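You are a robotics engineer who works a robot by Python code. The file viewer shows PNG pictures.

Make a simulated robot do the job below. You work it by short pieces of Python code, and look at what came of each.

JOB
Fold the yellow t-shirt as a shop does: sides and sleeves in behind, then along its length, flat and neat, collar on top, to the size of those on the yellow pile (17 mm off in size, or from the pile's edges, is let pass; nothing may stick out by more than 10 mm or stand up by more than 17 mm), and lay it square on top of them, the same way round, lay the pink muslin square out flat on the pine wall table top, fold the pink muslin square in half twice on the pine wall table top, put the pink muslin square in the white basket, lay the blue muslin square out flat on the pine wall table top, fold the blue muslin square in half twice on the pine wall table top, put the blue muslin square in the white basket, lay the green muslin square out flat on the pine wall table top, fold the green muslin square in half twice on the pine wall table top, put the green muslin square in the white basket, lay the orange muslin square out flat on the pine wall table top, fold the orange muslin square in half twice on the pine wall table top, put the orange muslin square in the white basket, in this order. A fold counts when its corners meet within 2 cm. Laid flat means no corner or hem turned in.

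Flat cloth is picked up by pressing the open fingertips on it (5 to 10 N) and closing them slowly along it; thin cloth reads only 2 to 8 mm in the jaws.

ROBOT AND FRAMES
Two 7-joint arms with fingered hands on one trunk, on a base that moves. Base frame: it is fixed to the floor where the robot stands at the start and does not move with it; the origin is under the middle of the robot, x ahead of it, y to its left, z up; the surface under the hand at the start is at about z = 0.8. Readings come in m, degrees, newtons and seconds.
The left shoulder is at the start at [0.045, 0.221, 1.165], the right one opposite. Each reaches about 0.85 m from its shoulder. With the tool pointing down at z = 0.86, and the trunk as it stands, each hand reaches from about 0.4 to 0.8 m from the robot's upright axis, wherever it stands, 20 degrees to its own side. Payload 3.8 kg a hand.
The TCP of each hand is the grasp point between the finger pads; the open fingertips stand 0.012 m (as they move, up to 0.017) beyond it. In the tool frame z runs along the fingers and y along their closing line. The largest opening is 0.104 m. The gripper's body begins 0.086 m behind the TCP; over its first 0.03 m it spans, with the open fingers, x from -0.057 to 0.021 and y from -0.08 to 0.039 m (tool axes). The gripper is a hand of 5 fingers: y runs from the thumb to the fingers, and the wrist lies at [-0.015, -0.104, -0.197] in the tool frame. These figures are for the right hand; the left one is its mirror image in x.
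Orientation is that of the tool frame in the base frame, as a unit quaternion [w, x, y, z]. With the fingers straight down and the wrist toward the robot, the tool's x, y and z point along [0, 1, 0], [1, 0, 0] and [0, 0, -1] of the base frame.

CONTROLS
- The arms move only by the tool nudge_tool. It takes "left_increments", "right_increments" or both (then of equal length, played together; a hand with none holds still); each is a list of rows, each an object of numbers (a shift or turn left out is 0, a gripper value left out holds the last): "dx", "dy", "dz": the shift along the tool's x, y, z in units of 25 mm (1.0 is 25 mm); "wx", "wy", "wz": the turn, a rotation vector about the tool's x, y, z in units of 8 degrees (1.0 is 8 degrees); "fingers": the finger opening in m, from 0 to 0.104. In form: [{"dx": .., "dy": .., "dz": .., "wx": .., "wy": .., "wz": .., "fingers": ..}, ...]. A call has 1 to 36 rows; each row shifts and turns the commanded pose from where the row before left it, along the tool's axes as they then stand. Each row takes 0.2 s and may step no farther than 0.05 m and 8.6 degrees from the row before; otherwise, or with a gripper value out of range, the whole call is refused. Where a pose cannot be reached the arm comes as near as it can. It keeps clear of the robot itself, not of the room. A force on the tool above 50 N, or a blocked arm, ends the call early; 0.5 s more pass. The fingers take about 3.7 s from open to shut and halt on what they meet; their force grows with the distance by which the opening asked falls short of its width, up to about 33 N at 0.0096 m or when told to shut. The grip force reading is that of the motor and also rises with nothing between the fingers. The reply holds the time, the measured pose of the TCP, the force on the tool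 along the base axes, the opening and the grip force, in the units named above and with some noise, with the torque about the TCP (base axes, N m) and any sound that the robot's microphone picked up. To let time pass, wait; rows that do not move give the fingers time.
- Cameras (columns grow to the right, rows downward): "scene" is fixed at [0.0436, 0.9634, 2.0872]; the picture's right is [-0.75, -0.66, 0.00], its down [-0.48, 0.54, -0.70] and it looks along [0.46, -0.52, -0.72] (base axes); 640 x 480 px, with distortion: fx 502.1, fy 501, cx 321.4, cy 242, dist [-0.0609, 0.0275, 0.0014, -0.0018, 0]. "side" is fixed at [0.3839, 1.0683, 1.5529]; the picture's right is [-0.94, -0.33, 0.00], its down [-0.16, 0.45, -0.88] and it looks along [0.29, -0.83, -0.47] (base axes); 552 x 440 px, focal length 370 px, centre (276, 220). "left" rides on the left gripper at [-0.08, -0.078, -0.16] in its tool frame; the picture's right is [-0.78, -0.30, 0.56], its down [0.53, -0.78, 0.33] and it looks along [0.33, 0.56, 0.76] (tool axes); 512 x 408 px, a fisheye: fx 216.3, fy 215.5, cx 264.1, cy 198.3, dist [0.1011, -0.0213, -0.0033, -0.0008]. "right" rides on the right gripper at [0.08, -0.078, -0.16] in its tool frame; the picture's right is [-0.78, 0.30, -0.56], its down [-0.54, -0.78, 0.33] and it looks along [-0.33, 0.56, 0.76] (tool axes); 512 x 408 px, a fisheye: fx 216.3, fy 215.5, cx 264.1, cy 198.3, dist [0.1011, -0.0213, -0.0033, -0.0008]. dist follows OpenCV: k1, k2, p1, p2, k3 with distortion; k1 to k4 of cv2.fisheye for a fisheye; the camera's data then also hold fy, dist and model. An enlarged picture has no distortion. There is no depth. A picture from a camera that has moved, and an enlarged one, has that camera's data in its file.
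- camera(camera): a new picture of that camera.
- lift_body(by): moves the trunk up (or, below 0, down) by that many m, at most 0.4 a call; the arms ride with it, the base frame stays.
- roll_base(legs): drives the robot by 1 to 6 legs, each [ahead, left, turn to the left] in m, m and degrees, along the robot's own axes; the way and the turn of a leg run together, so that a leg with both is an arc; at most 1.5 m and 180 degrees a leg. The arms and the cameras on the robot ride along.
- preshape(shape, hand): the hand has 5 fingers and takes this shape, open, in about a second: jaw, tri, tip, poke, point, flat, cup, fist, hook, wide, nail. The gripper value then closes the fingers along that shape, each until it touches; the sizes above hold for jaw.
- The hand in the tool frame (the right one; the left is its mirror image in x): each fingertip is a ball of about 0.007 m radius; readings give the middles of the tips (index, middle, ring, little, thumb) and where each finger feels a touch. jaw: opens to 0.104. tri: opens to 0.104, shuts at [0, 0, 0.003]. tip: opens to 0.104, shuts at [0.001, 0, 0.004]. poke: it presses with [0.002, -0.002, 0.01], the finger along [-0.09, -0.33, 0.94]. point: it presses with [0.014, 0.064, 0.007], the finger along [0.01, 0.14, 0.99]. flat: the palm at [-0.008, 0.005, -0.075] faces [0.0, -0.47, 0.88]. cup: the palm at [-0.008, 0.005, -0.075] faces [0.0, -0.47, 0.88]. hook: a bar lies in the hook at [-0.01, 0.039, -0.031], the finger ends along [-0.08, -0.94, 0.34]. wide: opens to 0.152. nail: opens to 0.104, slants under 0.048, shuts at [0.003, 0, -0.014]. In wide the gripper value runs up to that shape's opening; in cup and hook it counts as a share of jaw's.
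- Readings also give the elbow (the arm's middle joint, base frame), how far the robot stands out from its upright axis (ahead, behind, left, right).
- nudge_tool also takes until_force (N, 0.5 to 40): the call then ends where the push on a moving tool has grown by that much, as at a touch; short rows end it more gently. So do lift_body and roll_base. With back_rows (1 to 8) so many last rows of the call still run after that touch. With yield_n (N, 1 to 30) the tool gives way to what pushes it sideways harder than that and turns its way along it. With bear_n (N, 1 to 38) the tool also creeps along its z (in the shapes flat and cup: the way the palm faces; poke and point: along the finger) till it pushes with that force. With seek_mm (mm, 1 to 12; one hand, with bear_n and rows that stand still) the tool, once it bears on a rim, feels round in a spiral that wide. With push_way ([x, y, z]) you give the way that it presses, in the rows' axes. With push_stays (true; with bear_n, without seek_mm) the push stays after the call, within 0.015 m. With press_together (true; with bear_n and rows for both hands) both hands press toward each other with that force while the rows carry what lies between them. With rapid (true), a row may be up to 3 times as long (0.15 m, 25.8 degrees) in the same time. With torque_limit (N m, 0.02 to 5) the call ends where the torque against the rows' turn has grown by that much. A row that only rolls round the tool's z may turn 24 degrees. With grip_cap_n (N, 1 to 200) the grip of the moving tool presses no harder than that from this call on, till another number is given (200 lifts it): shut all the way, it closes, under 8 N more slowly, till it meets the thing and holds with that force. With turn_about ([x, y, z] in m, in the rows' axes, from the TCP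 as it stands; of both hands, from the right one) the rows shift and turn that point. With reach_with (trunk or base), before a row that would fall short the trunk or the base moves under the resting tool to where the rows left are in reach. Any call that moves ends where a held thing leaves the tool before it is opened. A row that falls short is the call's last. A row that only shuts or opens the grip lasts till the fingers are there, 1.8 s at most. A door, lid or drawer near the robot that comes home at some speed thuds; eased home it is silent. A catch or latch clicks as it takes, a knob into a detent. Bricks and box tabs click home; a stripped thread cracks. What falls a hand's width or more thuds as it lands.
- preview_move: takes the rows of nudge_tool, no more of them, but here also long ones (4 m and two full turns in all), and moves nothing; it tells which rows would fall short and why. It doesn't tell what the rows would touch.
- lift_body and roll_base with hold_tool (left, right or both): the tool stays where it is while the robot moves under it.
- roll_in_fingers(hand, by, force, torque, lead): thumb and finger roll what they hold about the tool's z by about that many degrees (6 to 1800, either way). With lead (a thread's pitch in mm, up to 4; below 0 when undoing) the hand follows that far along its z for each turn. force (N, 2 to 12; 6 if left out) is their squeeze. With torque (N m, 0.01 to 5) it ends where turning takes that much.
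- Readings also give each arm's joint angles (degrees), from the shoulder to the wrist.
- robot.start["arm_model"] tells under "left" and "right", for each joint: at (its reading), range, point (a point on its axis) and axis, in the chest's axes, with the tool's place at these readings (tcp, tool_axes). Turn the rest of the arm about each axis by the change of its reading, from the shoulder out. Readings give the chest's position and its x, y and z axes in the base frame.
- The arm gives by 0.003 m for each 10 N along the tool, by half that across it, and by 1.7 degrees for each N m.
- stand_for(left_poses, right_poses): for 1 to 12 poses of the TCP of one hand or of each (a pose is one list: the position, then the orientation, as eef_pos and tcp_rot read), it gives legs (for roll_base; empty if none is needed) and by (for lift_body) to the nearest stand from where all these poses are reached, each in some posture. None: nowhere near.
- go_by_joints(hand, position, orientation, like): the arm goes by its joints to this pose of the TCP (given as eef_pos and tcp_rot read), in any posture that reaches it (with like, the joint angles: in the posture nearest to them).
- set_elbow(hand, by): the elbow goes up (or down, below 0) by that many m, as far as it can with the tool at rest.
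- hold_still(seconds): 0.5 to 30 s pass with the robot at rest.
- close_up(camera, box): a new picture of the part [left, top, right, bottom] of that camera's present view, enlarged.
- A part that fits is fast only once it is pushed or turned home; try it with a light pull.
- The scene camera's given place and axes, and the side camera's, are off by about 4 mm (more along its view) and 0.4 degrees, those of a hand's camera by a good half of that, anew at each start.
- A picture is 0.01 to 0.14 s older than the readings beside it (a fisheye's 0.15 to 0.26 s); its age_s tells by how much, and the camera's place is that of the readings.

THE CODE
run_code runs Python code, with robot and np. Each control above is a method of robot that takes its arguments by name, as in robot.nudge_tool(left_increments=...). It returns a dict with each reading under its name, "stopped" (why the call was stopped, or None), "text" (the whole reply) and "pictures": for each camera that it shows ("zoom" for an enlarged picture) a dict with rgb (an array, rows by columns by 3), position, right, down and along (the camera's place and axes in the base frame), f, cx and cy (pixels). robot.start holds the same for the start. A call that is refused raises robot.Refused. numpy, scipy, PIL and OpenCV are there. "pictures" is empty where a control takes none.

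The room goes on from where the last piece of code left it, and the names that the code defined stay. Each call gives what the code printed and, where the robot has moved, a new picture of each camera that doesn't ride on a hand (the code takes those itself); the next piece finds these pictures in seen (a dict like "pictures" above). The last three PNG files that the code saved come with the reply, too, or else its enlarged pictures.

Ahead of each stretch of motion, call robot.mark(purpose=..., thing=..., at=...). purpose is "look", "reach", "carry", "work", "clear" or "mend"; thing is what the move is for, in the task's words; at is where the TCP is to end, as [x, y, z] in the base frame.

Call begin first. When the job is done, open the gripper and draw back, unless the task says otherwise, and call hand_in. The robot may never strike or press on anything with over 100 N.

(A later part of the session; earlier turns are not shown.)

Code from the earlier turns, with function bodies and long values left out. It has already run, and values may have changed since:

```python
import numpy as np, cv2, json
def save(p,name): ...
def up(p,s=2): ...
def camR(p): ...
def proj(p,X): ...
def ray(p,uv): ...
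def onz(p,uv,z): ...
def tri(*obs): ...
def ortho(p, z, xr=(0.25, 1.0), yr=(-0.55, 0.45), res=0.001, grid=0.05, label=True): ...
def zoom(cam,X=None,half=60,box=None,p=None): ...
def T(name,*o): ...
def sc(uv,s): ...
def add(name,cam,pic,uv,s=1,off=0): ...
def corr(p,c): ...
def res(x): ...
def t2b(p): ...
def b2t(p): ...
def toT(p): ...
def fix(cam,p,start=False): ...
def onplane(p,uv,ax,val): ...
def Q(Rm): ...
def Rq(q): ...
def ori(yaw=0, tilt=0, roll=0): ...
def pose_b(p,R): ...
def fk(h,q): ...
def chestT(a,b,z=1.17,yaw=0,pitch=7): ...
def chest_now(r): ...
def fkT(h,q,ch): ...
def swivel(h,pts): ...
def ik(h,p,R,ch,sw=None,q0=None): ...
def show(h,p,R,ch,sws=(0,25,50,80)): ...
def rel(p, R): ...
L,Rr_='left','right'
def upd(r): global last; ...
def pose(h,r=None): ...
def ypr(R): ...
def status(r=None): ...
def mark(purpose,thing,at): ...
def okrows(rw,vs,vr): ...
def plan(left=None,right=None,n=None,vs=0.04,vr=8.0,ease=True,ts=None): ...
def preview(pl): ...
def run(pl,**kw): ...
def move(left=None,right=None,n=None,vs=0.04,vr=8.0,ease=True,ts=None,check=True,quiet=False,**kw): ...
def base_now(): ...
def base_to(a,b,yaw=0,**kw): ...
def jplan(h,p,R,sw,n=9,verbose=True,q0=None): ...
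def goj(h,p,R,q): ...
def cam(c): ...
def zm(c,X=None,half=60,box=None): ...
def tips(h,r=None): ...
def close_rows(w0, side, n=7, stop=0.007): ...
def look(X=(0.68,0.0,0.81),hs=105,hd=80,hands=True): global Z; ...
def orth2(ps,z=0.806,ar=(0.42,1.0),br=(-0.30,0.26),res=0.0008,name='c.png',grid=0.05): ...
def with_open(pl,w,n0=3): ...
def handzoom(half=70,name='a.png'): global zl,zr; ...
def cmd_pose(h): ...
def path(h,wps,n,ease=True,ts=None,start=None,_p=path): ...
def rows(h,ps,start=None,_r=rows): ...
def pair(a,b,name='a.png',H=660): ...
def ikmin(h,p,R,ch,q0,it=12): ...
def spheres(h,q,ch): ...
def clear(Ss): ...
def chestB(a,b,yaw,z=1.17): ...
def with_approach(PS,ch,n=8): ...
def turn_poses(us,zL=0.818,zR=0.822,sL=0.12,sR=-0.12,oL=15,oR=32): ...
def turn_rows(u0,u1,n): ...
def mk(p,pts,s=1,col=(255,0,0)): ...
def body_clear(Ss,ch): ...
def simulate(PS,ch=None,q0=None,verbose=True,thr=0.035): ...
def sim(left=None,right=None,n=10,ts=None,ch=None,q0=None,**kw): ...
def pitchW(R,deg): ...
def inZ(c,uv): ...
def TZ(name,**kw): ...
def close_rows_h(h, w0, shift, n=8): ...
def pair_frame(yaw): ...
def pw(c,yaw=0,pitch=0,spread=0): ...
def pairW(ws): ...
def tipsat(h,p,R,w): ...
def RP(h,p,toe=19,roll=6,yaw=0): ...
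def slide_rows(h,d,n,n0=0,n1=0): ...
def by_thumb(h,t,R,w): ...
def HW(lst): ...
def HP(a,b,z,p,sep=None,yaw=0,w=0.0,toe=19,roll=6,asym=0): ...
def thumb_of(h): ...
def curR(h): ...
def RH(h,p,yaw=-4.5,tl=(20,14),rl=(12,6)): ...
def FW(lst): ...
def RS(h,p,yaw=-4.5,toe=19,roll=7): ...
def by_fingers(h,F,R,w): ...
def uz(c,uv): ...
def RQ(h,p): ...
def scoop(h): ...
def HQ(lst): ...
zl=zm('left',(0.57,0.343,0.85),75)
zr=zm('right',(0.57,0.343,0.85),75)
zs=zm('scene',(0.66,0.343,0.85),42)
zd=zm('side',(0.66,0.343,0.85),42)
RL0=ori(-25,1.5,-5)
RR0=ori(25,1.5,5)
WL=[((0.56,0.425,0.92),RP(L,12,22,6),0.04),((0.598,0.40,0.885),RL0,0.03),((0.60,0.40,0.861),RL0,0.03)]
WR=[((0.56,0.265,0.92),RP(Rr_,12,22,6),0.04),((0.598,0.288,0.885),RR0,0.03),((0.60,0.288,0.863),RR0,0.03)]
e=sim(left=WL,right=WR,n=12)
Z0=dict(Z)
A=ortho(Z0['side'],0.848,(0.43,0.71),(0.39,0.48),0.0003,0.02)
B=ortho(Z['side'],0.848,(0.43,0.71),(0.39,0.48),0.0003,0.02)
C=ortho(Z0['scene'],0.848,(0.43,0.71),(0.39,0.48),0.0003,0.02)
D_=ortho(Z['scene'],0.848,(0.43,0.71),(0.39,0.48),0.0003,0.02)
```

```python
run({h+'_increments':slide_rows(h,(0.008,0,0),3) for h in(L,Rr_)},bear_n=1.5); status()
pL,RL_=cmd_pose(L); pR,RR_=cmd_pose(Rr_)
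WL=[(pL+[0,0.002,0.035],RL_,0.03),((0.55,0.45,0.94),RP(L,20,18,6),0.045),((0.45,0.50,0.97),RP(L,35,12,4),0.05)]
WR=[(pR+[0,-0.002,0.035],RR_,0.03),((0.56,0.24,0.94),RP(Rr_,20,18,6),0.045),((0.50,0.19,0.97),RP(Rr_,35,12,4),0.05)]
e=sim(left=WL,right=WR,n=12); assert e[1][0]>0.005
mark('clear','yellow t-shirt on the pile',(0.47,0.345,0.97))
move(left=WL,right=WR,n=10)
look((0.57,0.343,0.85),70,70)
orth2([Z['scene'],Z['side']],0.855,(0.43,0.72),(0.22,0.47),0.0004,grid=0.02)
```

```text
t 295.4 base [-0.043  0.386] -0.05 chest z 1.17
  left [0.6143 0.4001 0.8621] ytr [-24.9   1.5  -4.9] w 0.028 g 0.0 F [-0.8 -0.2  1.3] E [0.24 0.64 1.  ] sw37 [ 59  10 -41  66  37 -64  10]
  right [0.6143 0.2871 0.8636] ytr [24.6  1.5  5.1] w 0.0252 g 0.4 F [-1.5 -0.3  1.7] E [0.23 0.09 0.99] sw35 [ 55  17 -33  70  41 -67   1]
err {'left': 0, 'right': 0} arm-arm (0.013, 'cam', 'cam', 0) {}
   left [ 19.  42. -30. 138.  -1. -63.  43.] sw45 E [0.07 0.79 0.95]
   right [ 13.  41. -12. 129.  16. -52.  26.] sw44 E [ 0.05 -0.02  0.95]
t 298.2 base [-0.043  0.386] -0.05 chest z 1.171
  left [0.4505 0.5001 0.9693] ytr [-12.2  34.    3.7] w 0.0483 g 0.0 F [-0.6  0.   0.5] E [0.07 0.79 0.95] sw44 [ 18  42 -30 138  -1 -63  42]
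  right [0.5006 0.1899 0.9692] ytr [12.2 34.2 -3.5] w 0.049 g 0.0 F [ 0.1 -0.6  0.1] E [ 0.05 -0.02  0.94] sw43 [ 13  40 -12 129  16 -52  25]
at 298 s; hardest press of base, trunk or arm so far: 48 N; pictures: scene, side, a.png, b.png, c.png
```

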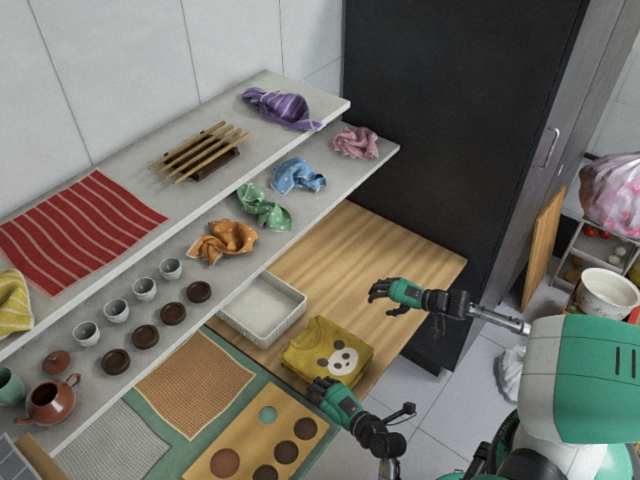

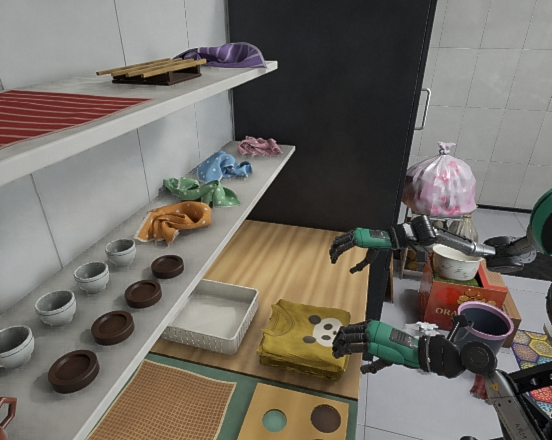

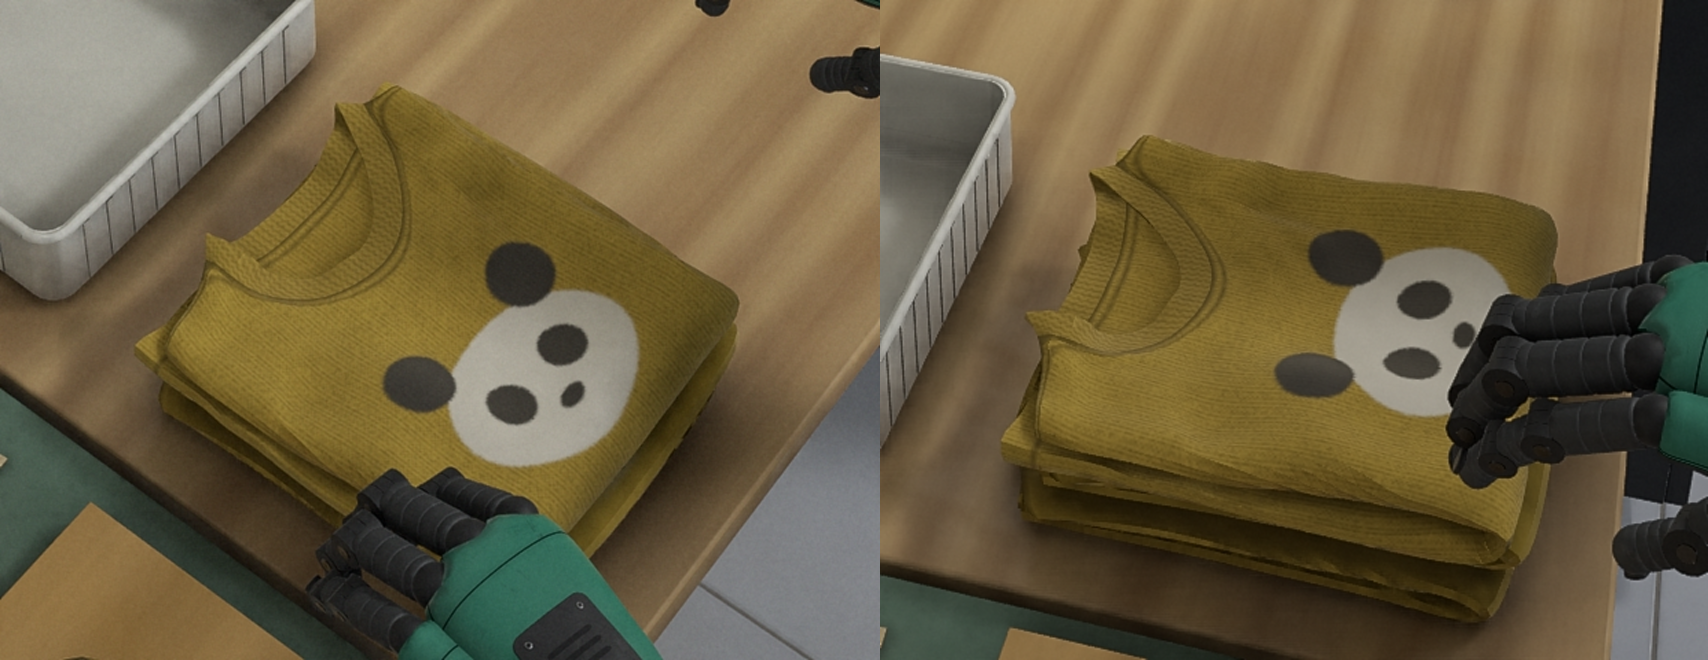

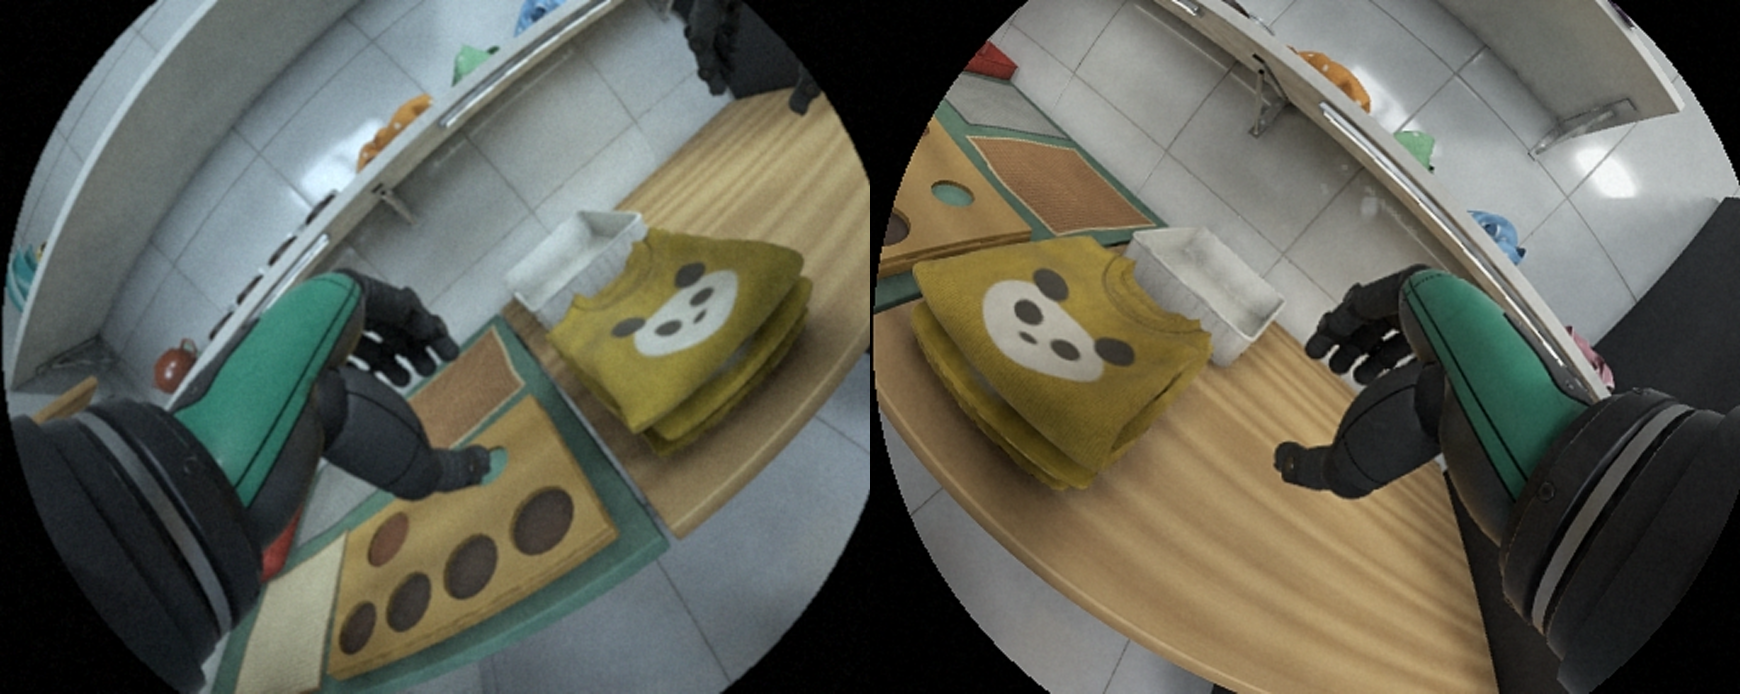

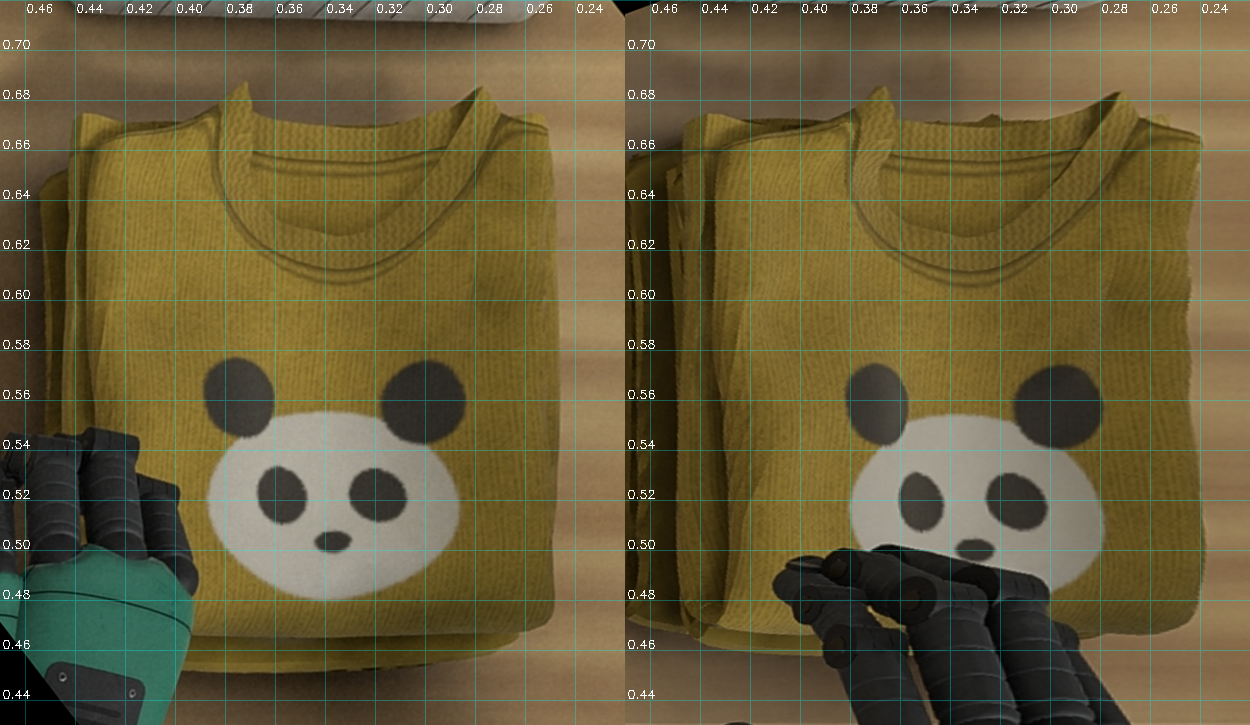

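```python
R1=ori(0,1.2,9)
WL=[((0.55,0.45,0.925),ori(-5,16,5),0.04),((0.612,0.421,0.885),R1,0.03),((0.615,0.421,0.862),R1,0.03)]
print(tipsat(L,*WL[-1]).tolist())
e=sim(left=WL,n=12); assert e[1][0]>0.01
mark('work','yellow t-shirt: smooth the left shoulder over the hem',(0.63,0.421,0.86))
move(left=WL,n=10,quiet=True)
run({'left_increments':[{}]*4},bear_n=2.5)
Z0={'side':zm('side',(0.62,0.40,0.85),60)}
run({'left_increments':slide_rows(L,(0.014,0,0),5)},bear_n=2.5); status()
look((0.62,0.40,0.85),55,60,hands=False)
save(np.hstack([ortho(p,0.852,(0.43,0.71),(0.37,0.48),0.0003,0.02) for p in(Z0['side'],Z['side'],Z['scene'])]),'c.png')
```

```text
[[0.637, 0.416, 0.858], [0.637, 0.432, 0.86], [0.638, 0.449, 0.867], [0.637, 0.461, 0.884], [0.592, 0.421, 0.86]]
err {'left': 0} arm-arm (0.107, 'cam', 'palm', 9) {}
   left [ 58.   2. -42.  66.   4. -79.  35.] sw33 E [0.24 0.59 1.  ]
t 304.1 base [-0.043  0.386] -0.05 chest z 1.171
  left [0.6294 0.4224 0.8603] ytr [0.1 1.2 8.8] w 0.0248 g 0.4 F [-1.1  0.2  1.4] E [0.25 0.59 1.01] sw37 [ 61   2 -45  60   8 -76  36]
  right [0.5004 0.1899 0.9691] ytr [12.2 34.1 -3.4] w 0.049 g 0.1 F [-0.  -0.6  0. ] E [ 0.05 -0.02  0.94] sw43 [ 13  40 -12 129  16 -52  25]
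at 304 s; hardest press of base, trunk or arm so far: 48 N; pictures: scene, side, a.png, c.png
```

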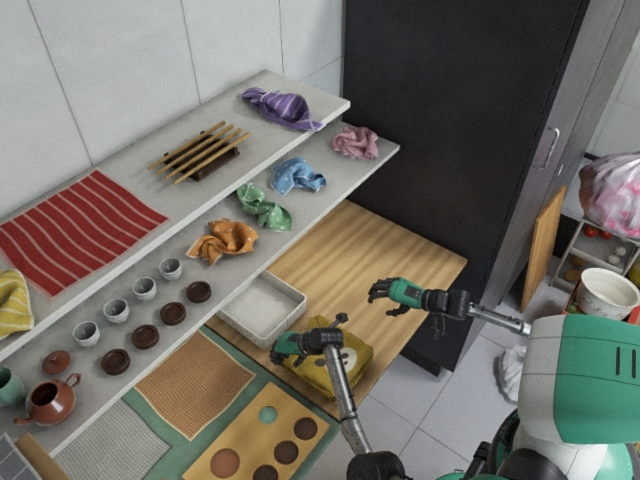

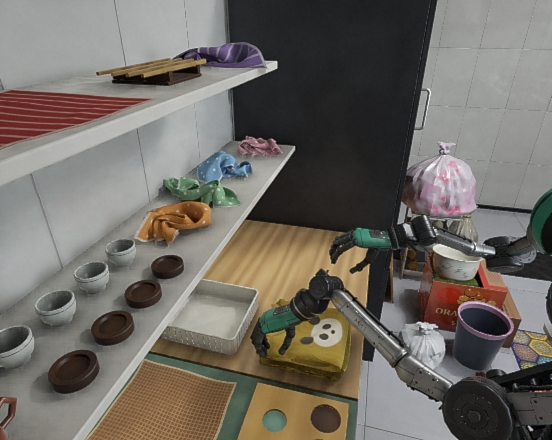

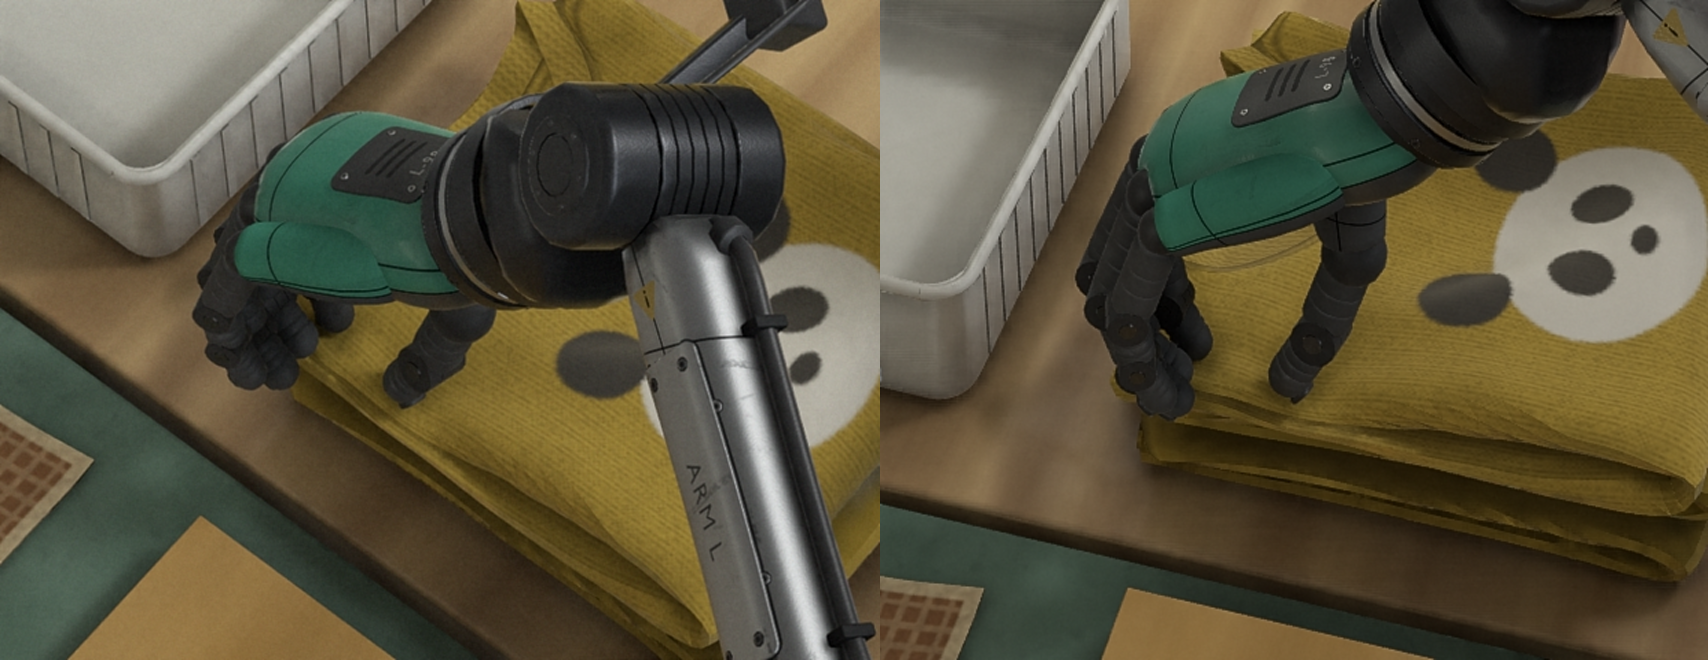

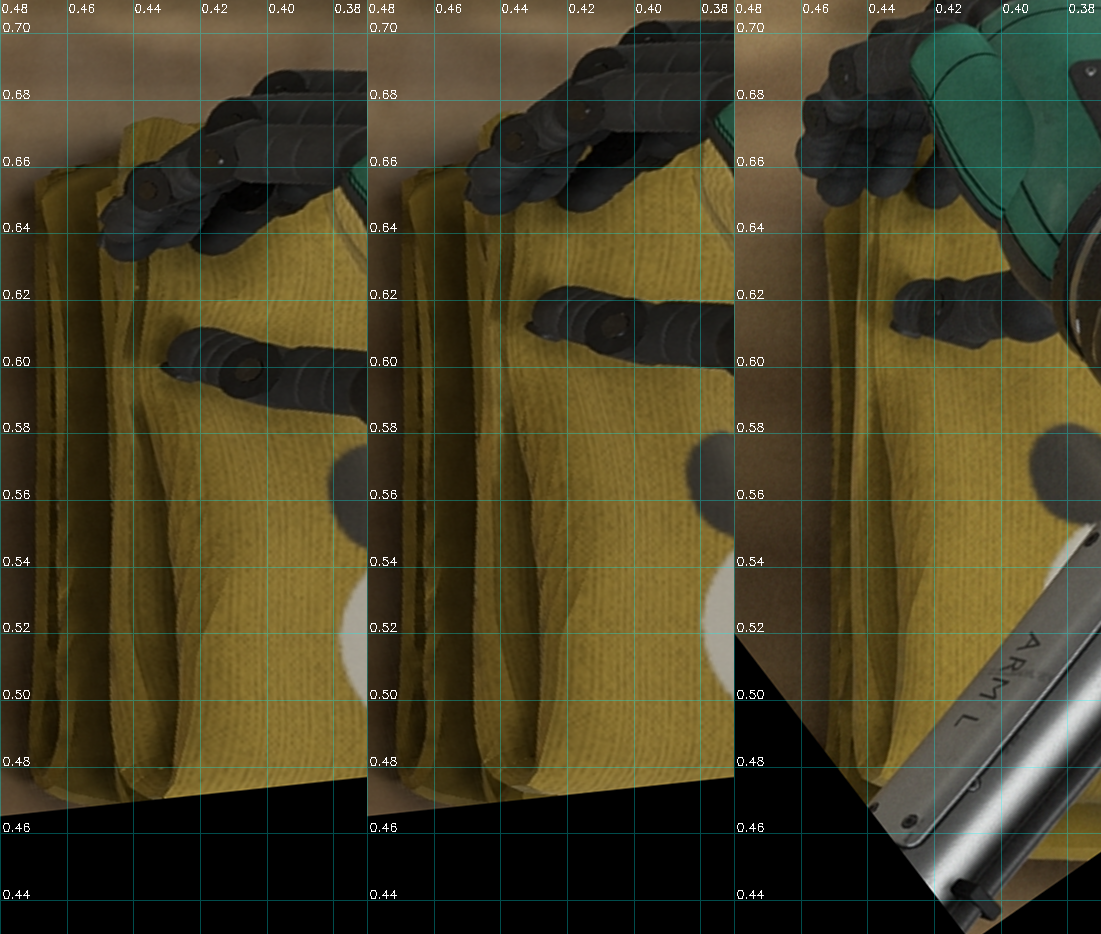

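```python
pL,RL_=cmd_pose(L)
WL=[(pL+[0,0.002,0.035],RL_,0.03),((0.56,0.48,0.94),RP(L,20,10,0),0.045),((0.46,0.54,0.98),RP(L,35,10,2),0.05)]
e=sim(left=WL,n=12)
mark('clear','yellow t-shirt on the pile',(0.46,0.54,0.98))
move(left=WL,n=10)
look((0.57,0.343,0.85),70,70)
orth2([Z['scene'],Z['side']],0.855,(0.43,0.72),(0.22,0.47),0.0004,grid=0.02)
```

```text
err {'left': 0} arm-arm (0.119, 'cam', 'knuck', 0) {}
   left [ 17.  48. -25. 138.   3. -61.  45.] sw51 E [0.07 0.82 0.97]
t 307.3 base [-0.043  0.386] -0.05 chest z 1.171
  left [0.4597 0.5408 0.9793] ytr [-9.3 34.3  4.1] w 0.05 g 0.0 F [-0.6  0.1  0.4] E [0.06 0.81 0.97] sw50 [ 17  48 -24 138   3 -62  44]
  right [0.5006 0.1901 0.9691] ytr [12.2 34.1 -3.4] w 0.049 g 0.0 F [ 0.  -0.7  0. ] E [ 0.05 -0.02  0.94] sw43 [ 13  40 -12 129  16 -52  25]
at 307 s; hardest press of base, trunk or arm so far: 48 N; pictures: scene, side, a.png, b.png, c.png
```

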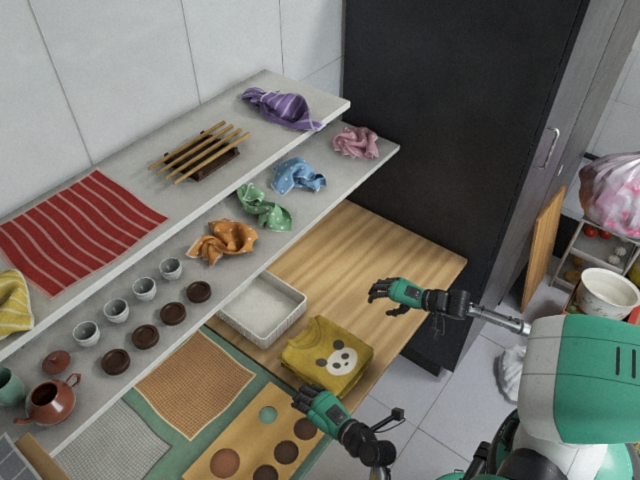

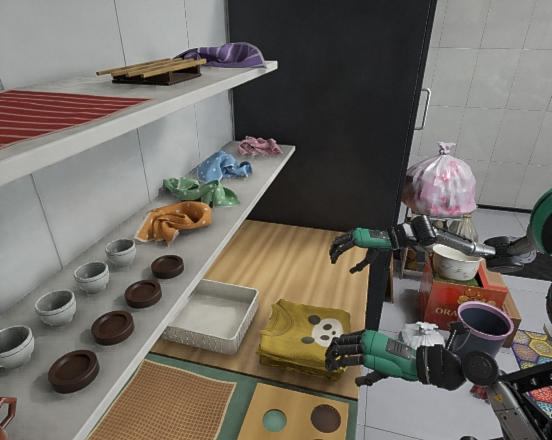

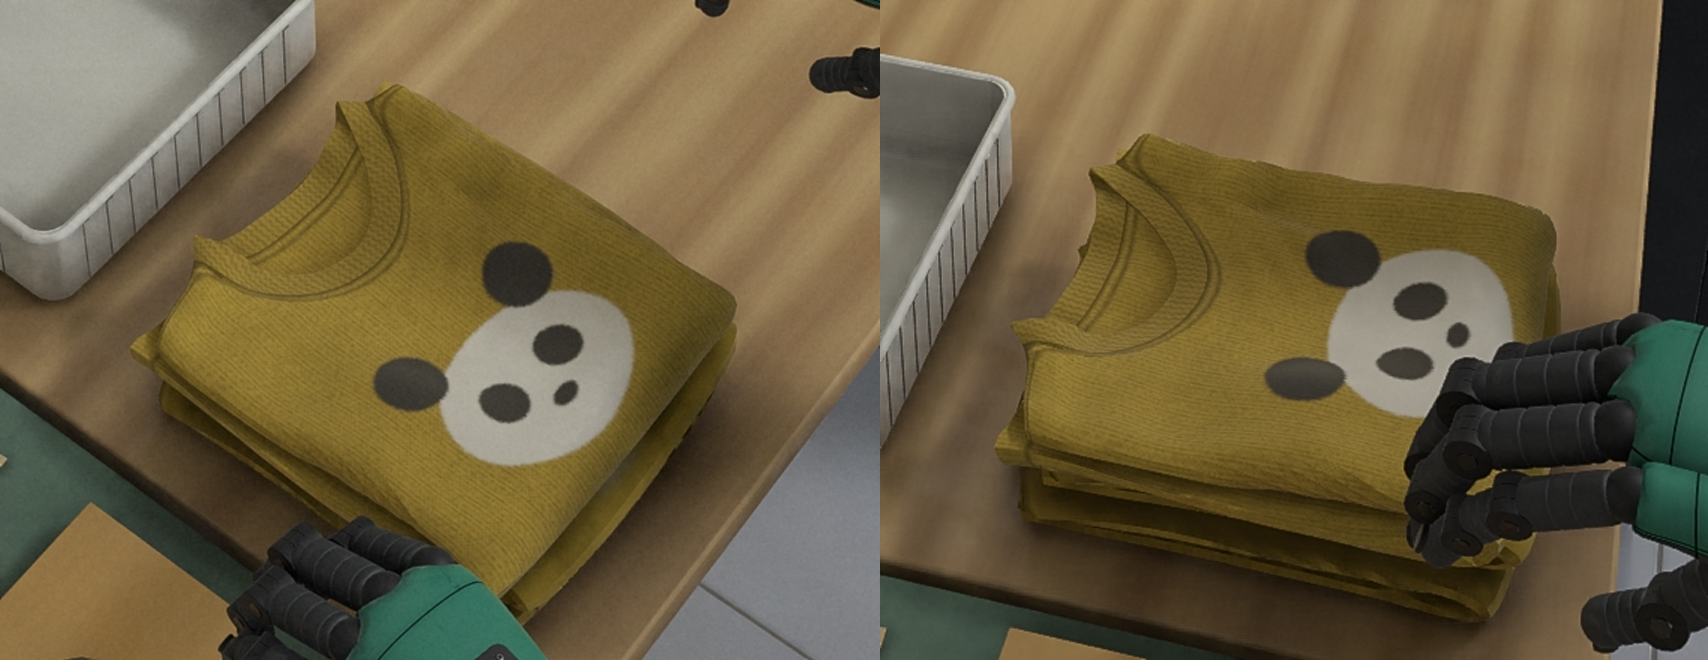

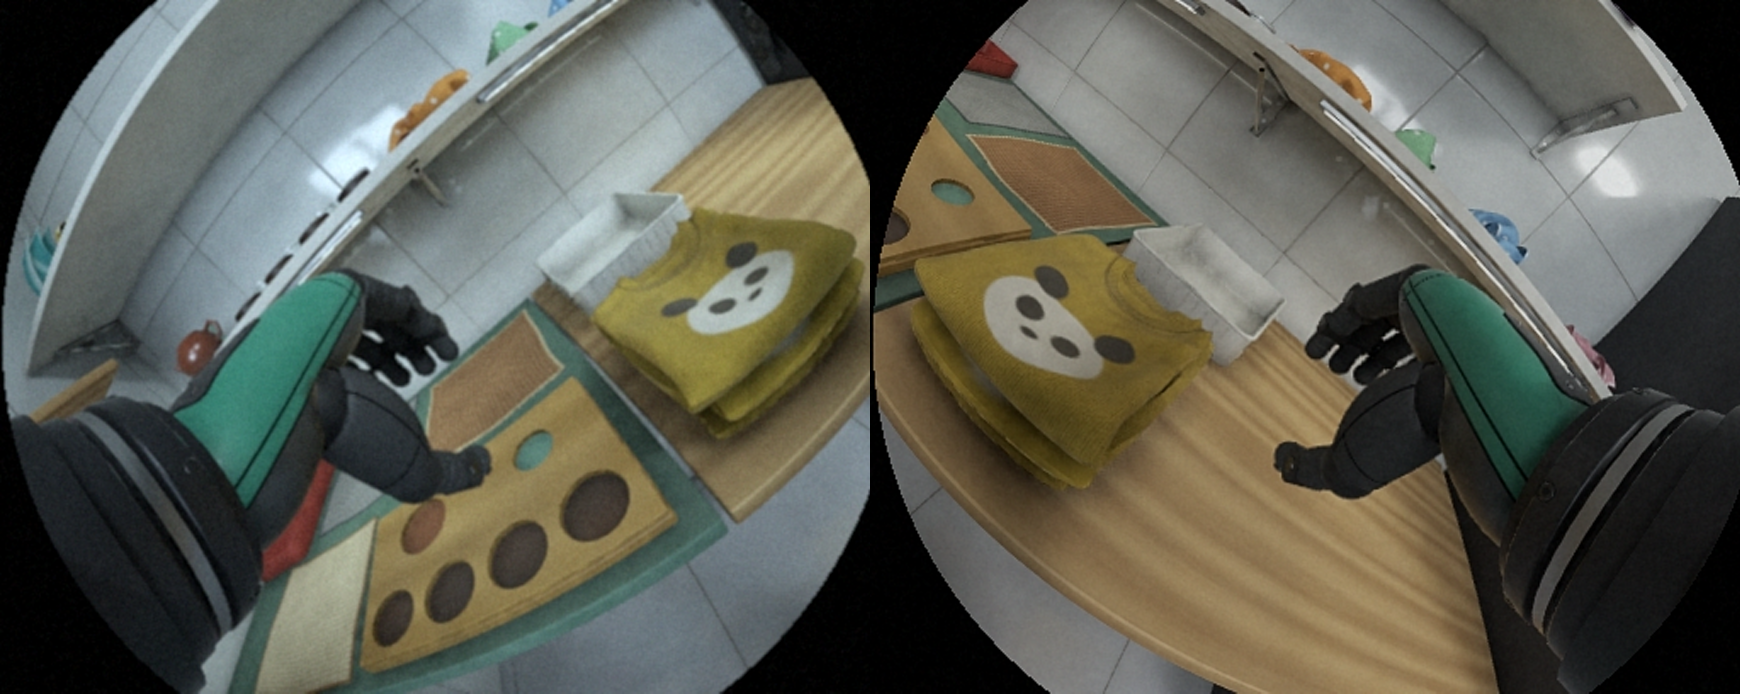

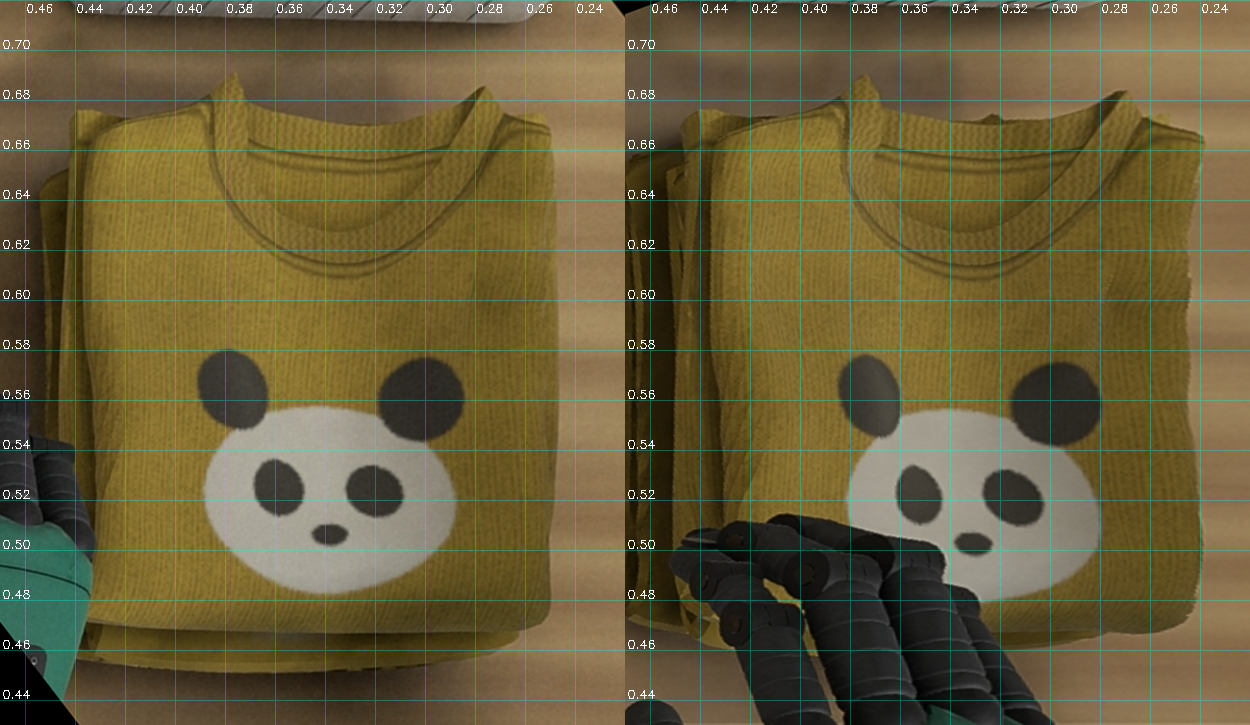

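```python
R1=ori(-4,1.0,15)
WL=[((0.55,0.46,0.925),ori(-5,16,8),0.04),((0.606,0.417,0.885),R1,0.026),((0.608,0.417,0.862),R1,0.026)]
print(tipsat(L,*WL[-1]).tolist())
e=sim(left=WL,n=12); assert e[1][0]>0.01
mark('work','yellow t-shirt: smooth the left shoulder over the hem',(0.627,0.418,0.86))
move(left=WL,n=10,quiet=True)
run({'left_increments':[{}]*4},bear_n=2.5)
run({'left_increments':slide_rows(L,(0.019,0.002,0),6)},bear_n=2.5); status()
Z0={'side':zm('side',(0.60,0.40,0.85),70)}
pL,RL_=cmd_pose(L)
WL=[(pL+[0.002,0.0,0.03],RL_,0.03),((0.56,0.49,0.95),RP(L,20,8,-4),0.045),((0.45,0.56,1.0),RP(L,38,10,2),0.05)]
mark('clear','yellow t-shirt on the pile',(0.45,0.56,1.0))
move(left=WL,n=10)
look((0.57,0.343,0.85),70,70,hands=False)
orth2([Z['scene'],Z['side'],Z0['side']],0.855,(0.43,0.72),(0.22,0.47),0.0004,grid=0.02)
```

```text
[[0.628, 0.411, 0.857], [0.629, 0.427, 0.861], [0.631, 0.442, 0.87], [0.63, 0.453, 0.888], [0.587, 0.419, 0.86]]
err {'left': 0} arm-arm (0.093, 'cam', 'palm', 9) {}
   left [ 59.   2. -47.  66.   4. -80.  32.] sw37 E [0.25 0.59 1.  ]
t 312.9 base [-0.043  0.386] -0.05 chest z 1.171
  left [0.6274 0.418  0.8608] ytr [-3.9  1.3 14.9] w 0.0171 g 0.8 F [-1.   0.3  1.5] E [0.25 0.58 1.01] sw36 [ 61   0 -45  59   3 -76  31]
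  right [0.5007 0.1895 0.9691] ytr [12.2 34.1 -3.4] w 0.049 g 0.1 F [ 0.1 -0.6 -0.1] E [ 0.05 -0.02  0.94] sw43 [ 13  40 -12 129  16 -52  25]
t 316.0 base [-0.043  0.386] -0.05 chest z 1.171
  left [0.4495 0.5599 0.9996] ytr [-9.1 37.4  4.4] w 0.0486 g 0.1 F [-0.6  0.   0.2] E [0.04 0.82 0.97] sw51 [ 10  50 -16 142   4 -59  43]
  right [0.5007 0.1898 0.9684] ytr [12.2 34.1 -3.4] w 0.049 g 0.1 F [-0.1 -0.8 -0.1] E [ 0.05 -0.02  0.94] sw43 [ 13  40 -12 129  16 -52  25]
at 316 s; hardest press of base, trunk or arm so far: 48 N; pictures: scene, side, a.png, c.png
```

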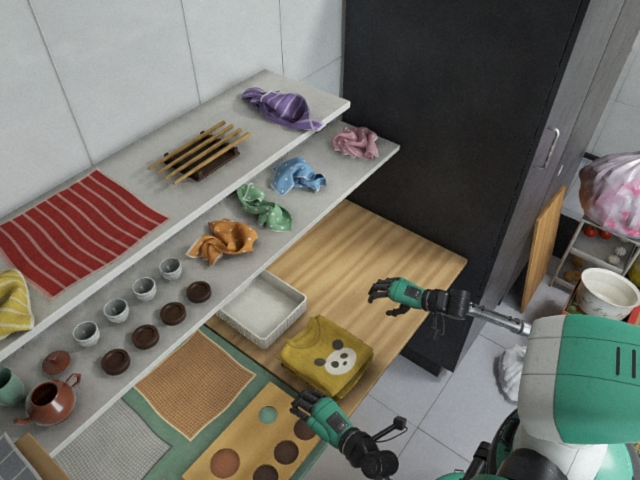

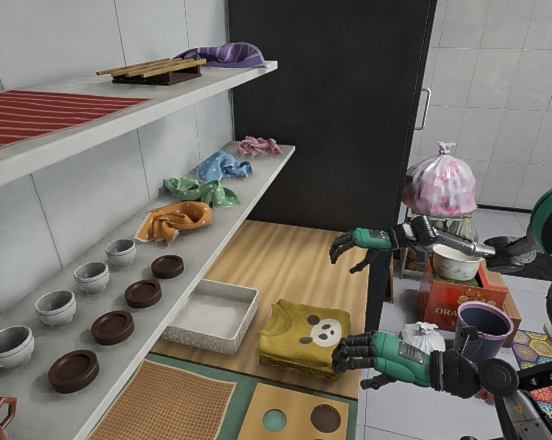

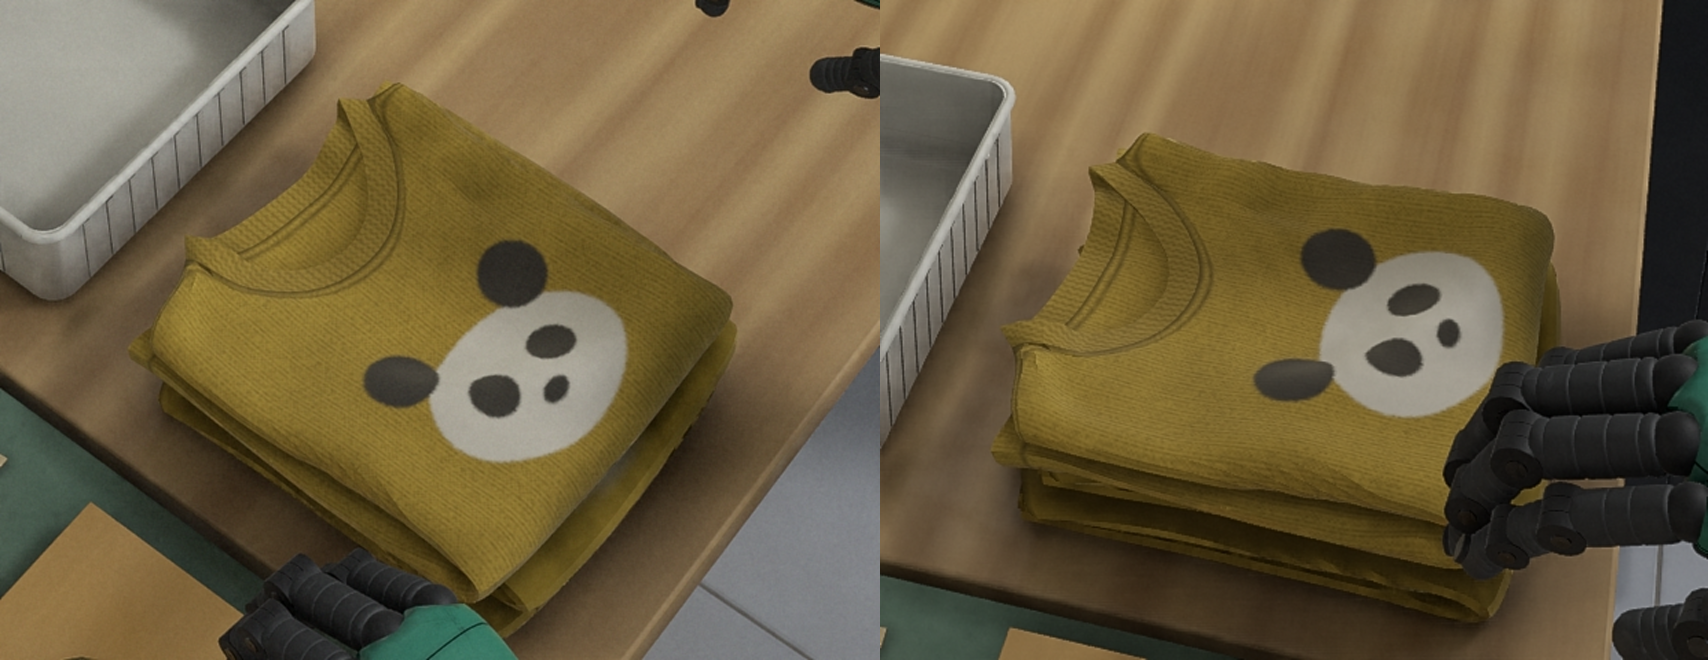

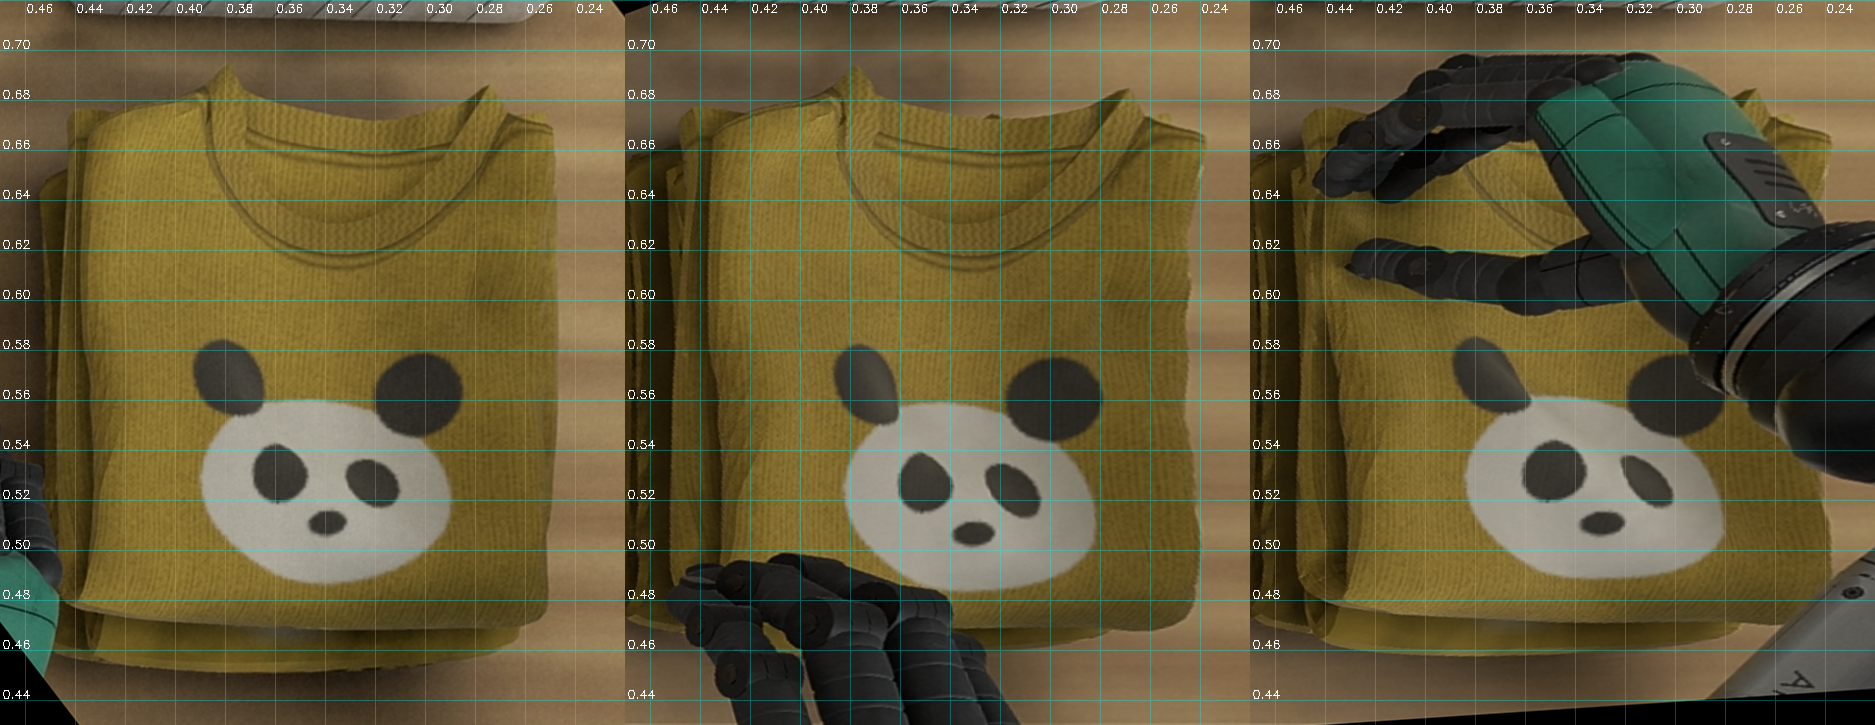

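```python
zl=zm('left',(0.55,0.343,0.86),60); zr=zm('right',(0.55,0.343,0.86),65)
save(np.hstack([up(zl,1.7),up(zr,1.7)]),'b.png')
import scipy.ndimage as ndi
def blobs(p,z=0.865):
    # centres of the panda's dark patches, as pixels
    rgb=p['rgb'].astype(float); out={}
    m=(rgb[...,0]-rgb[...,2]<25)&(rgb.mean(2)<85)
    lab,n=ndi.label(ndi.binary_opening(m,iterations=2))
    for nm,X in dict(nose=(0.503,0.345),eyeL=(0.523,0.365),eyeR=(0.52,0.327),earL=(0.563,0.385),earR=(0.557,0.305)).items():
        u=proj(p,(X[0],X[1],z)); best=None
        for i in range(1,n+1):
            yy,xx=np.nonzero(lab==i); c=np.array([xx.mean(),yy.mean()]); d=np.linalg.norm(c-np.ravel(u)[:2])
            if len(xx)<6000 and(best is None or d<best[0]): best=(d,c)
        out[nm]=best
    return out
B={k:(p,blobs(p)) for k,p in(('scene',Z['scene']),('side',Z['side']),('l',zl),('r',zr))}
for nm in('nose','eyeL','eyeR','earL','earR'):
    print({k:round(v[1][nm][0]) for k,v in B.items()},end=' '); T(nm,*[(v[0],v[1][nm][1]) for v in B.values()])
```

```text
{'scene': 8, 'side': 7, 'l': 8, 'r': 18} nose [0.5042 0.3475 0.8706] [array([2.2, 2. ]), array([2.2, 1.5]), array([-7.1, -0.1]), array([7.8, 1.9])]
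{'scene': 7, 'side': 7, 'l': 4, 'r': 15} eyeL [0.5236 0.3662 0.8698] [array([2.4, 2.6]), array([2.3, 1.9]), array([-7.1, -0.9]), array([8.2, 2.9])]
{'scene': 6, 'side': 5, 'l': 6, 'r': 6} eyeR [0.5214 0.3268 0.8659] [array([2.4, 1.9]), array([2.6, 1.2]), array([-8.8,  1.3]), array([7.5, 2.2])]
{'scene': 4, 'side': 3, 'l': 2, 'r': 3} earL [0.5635 0.3848 0.8648] [array([0.3, 3. ]), array([0.8, 2.4]), array([ 0. , -2.8]), array([4.6, 0.1])]
{'scene': 5, 'side': 6, 'l': 8, 'r': 12} earR [0.5576 0.307  0.8616] [array([2. , 2.1]), array([2. , 1.4]), array([-7.3,  0.7]), array([5.7, 2.2])]
at 316 s; hardest press of base, trunk or arm so far: 48 N; pictures: b.png
```

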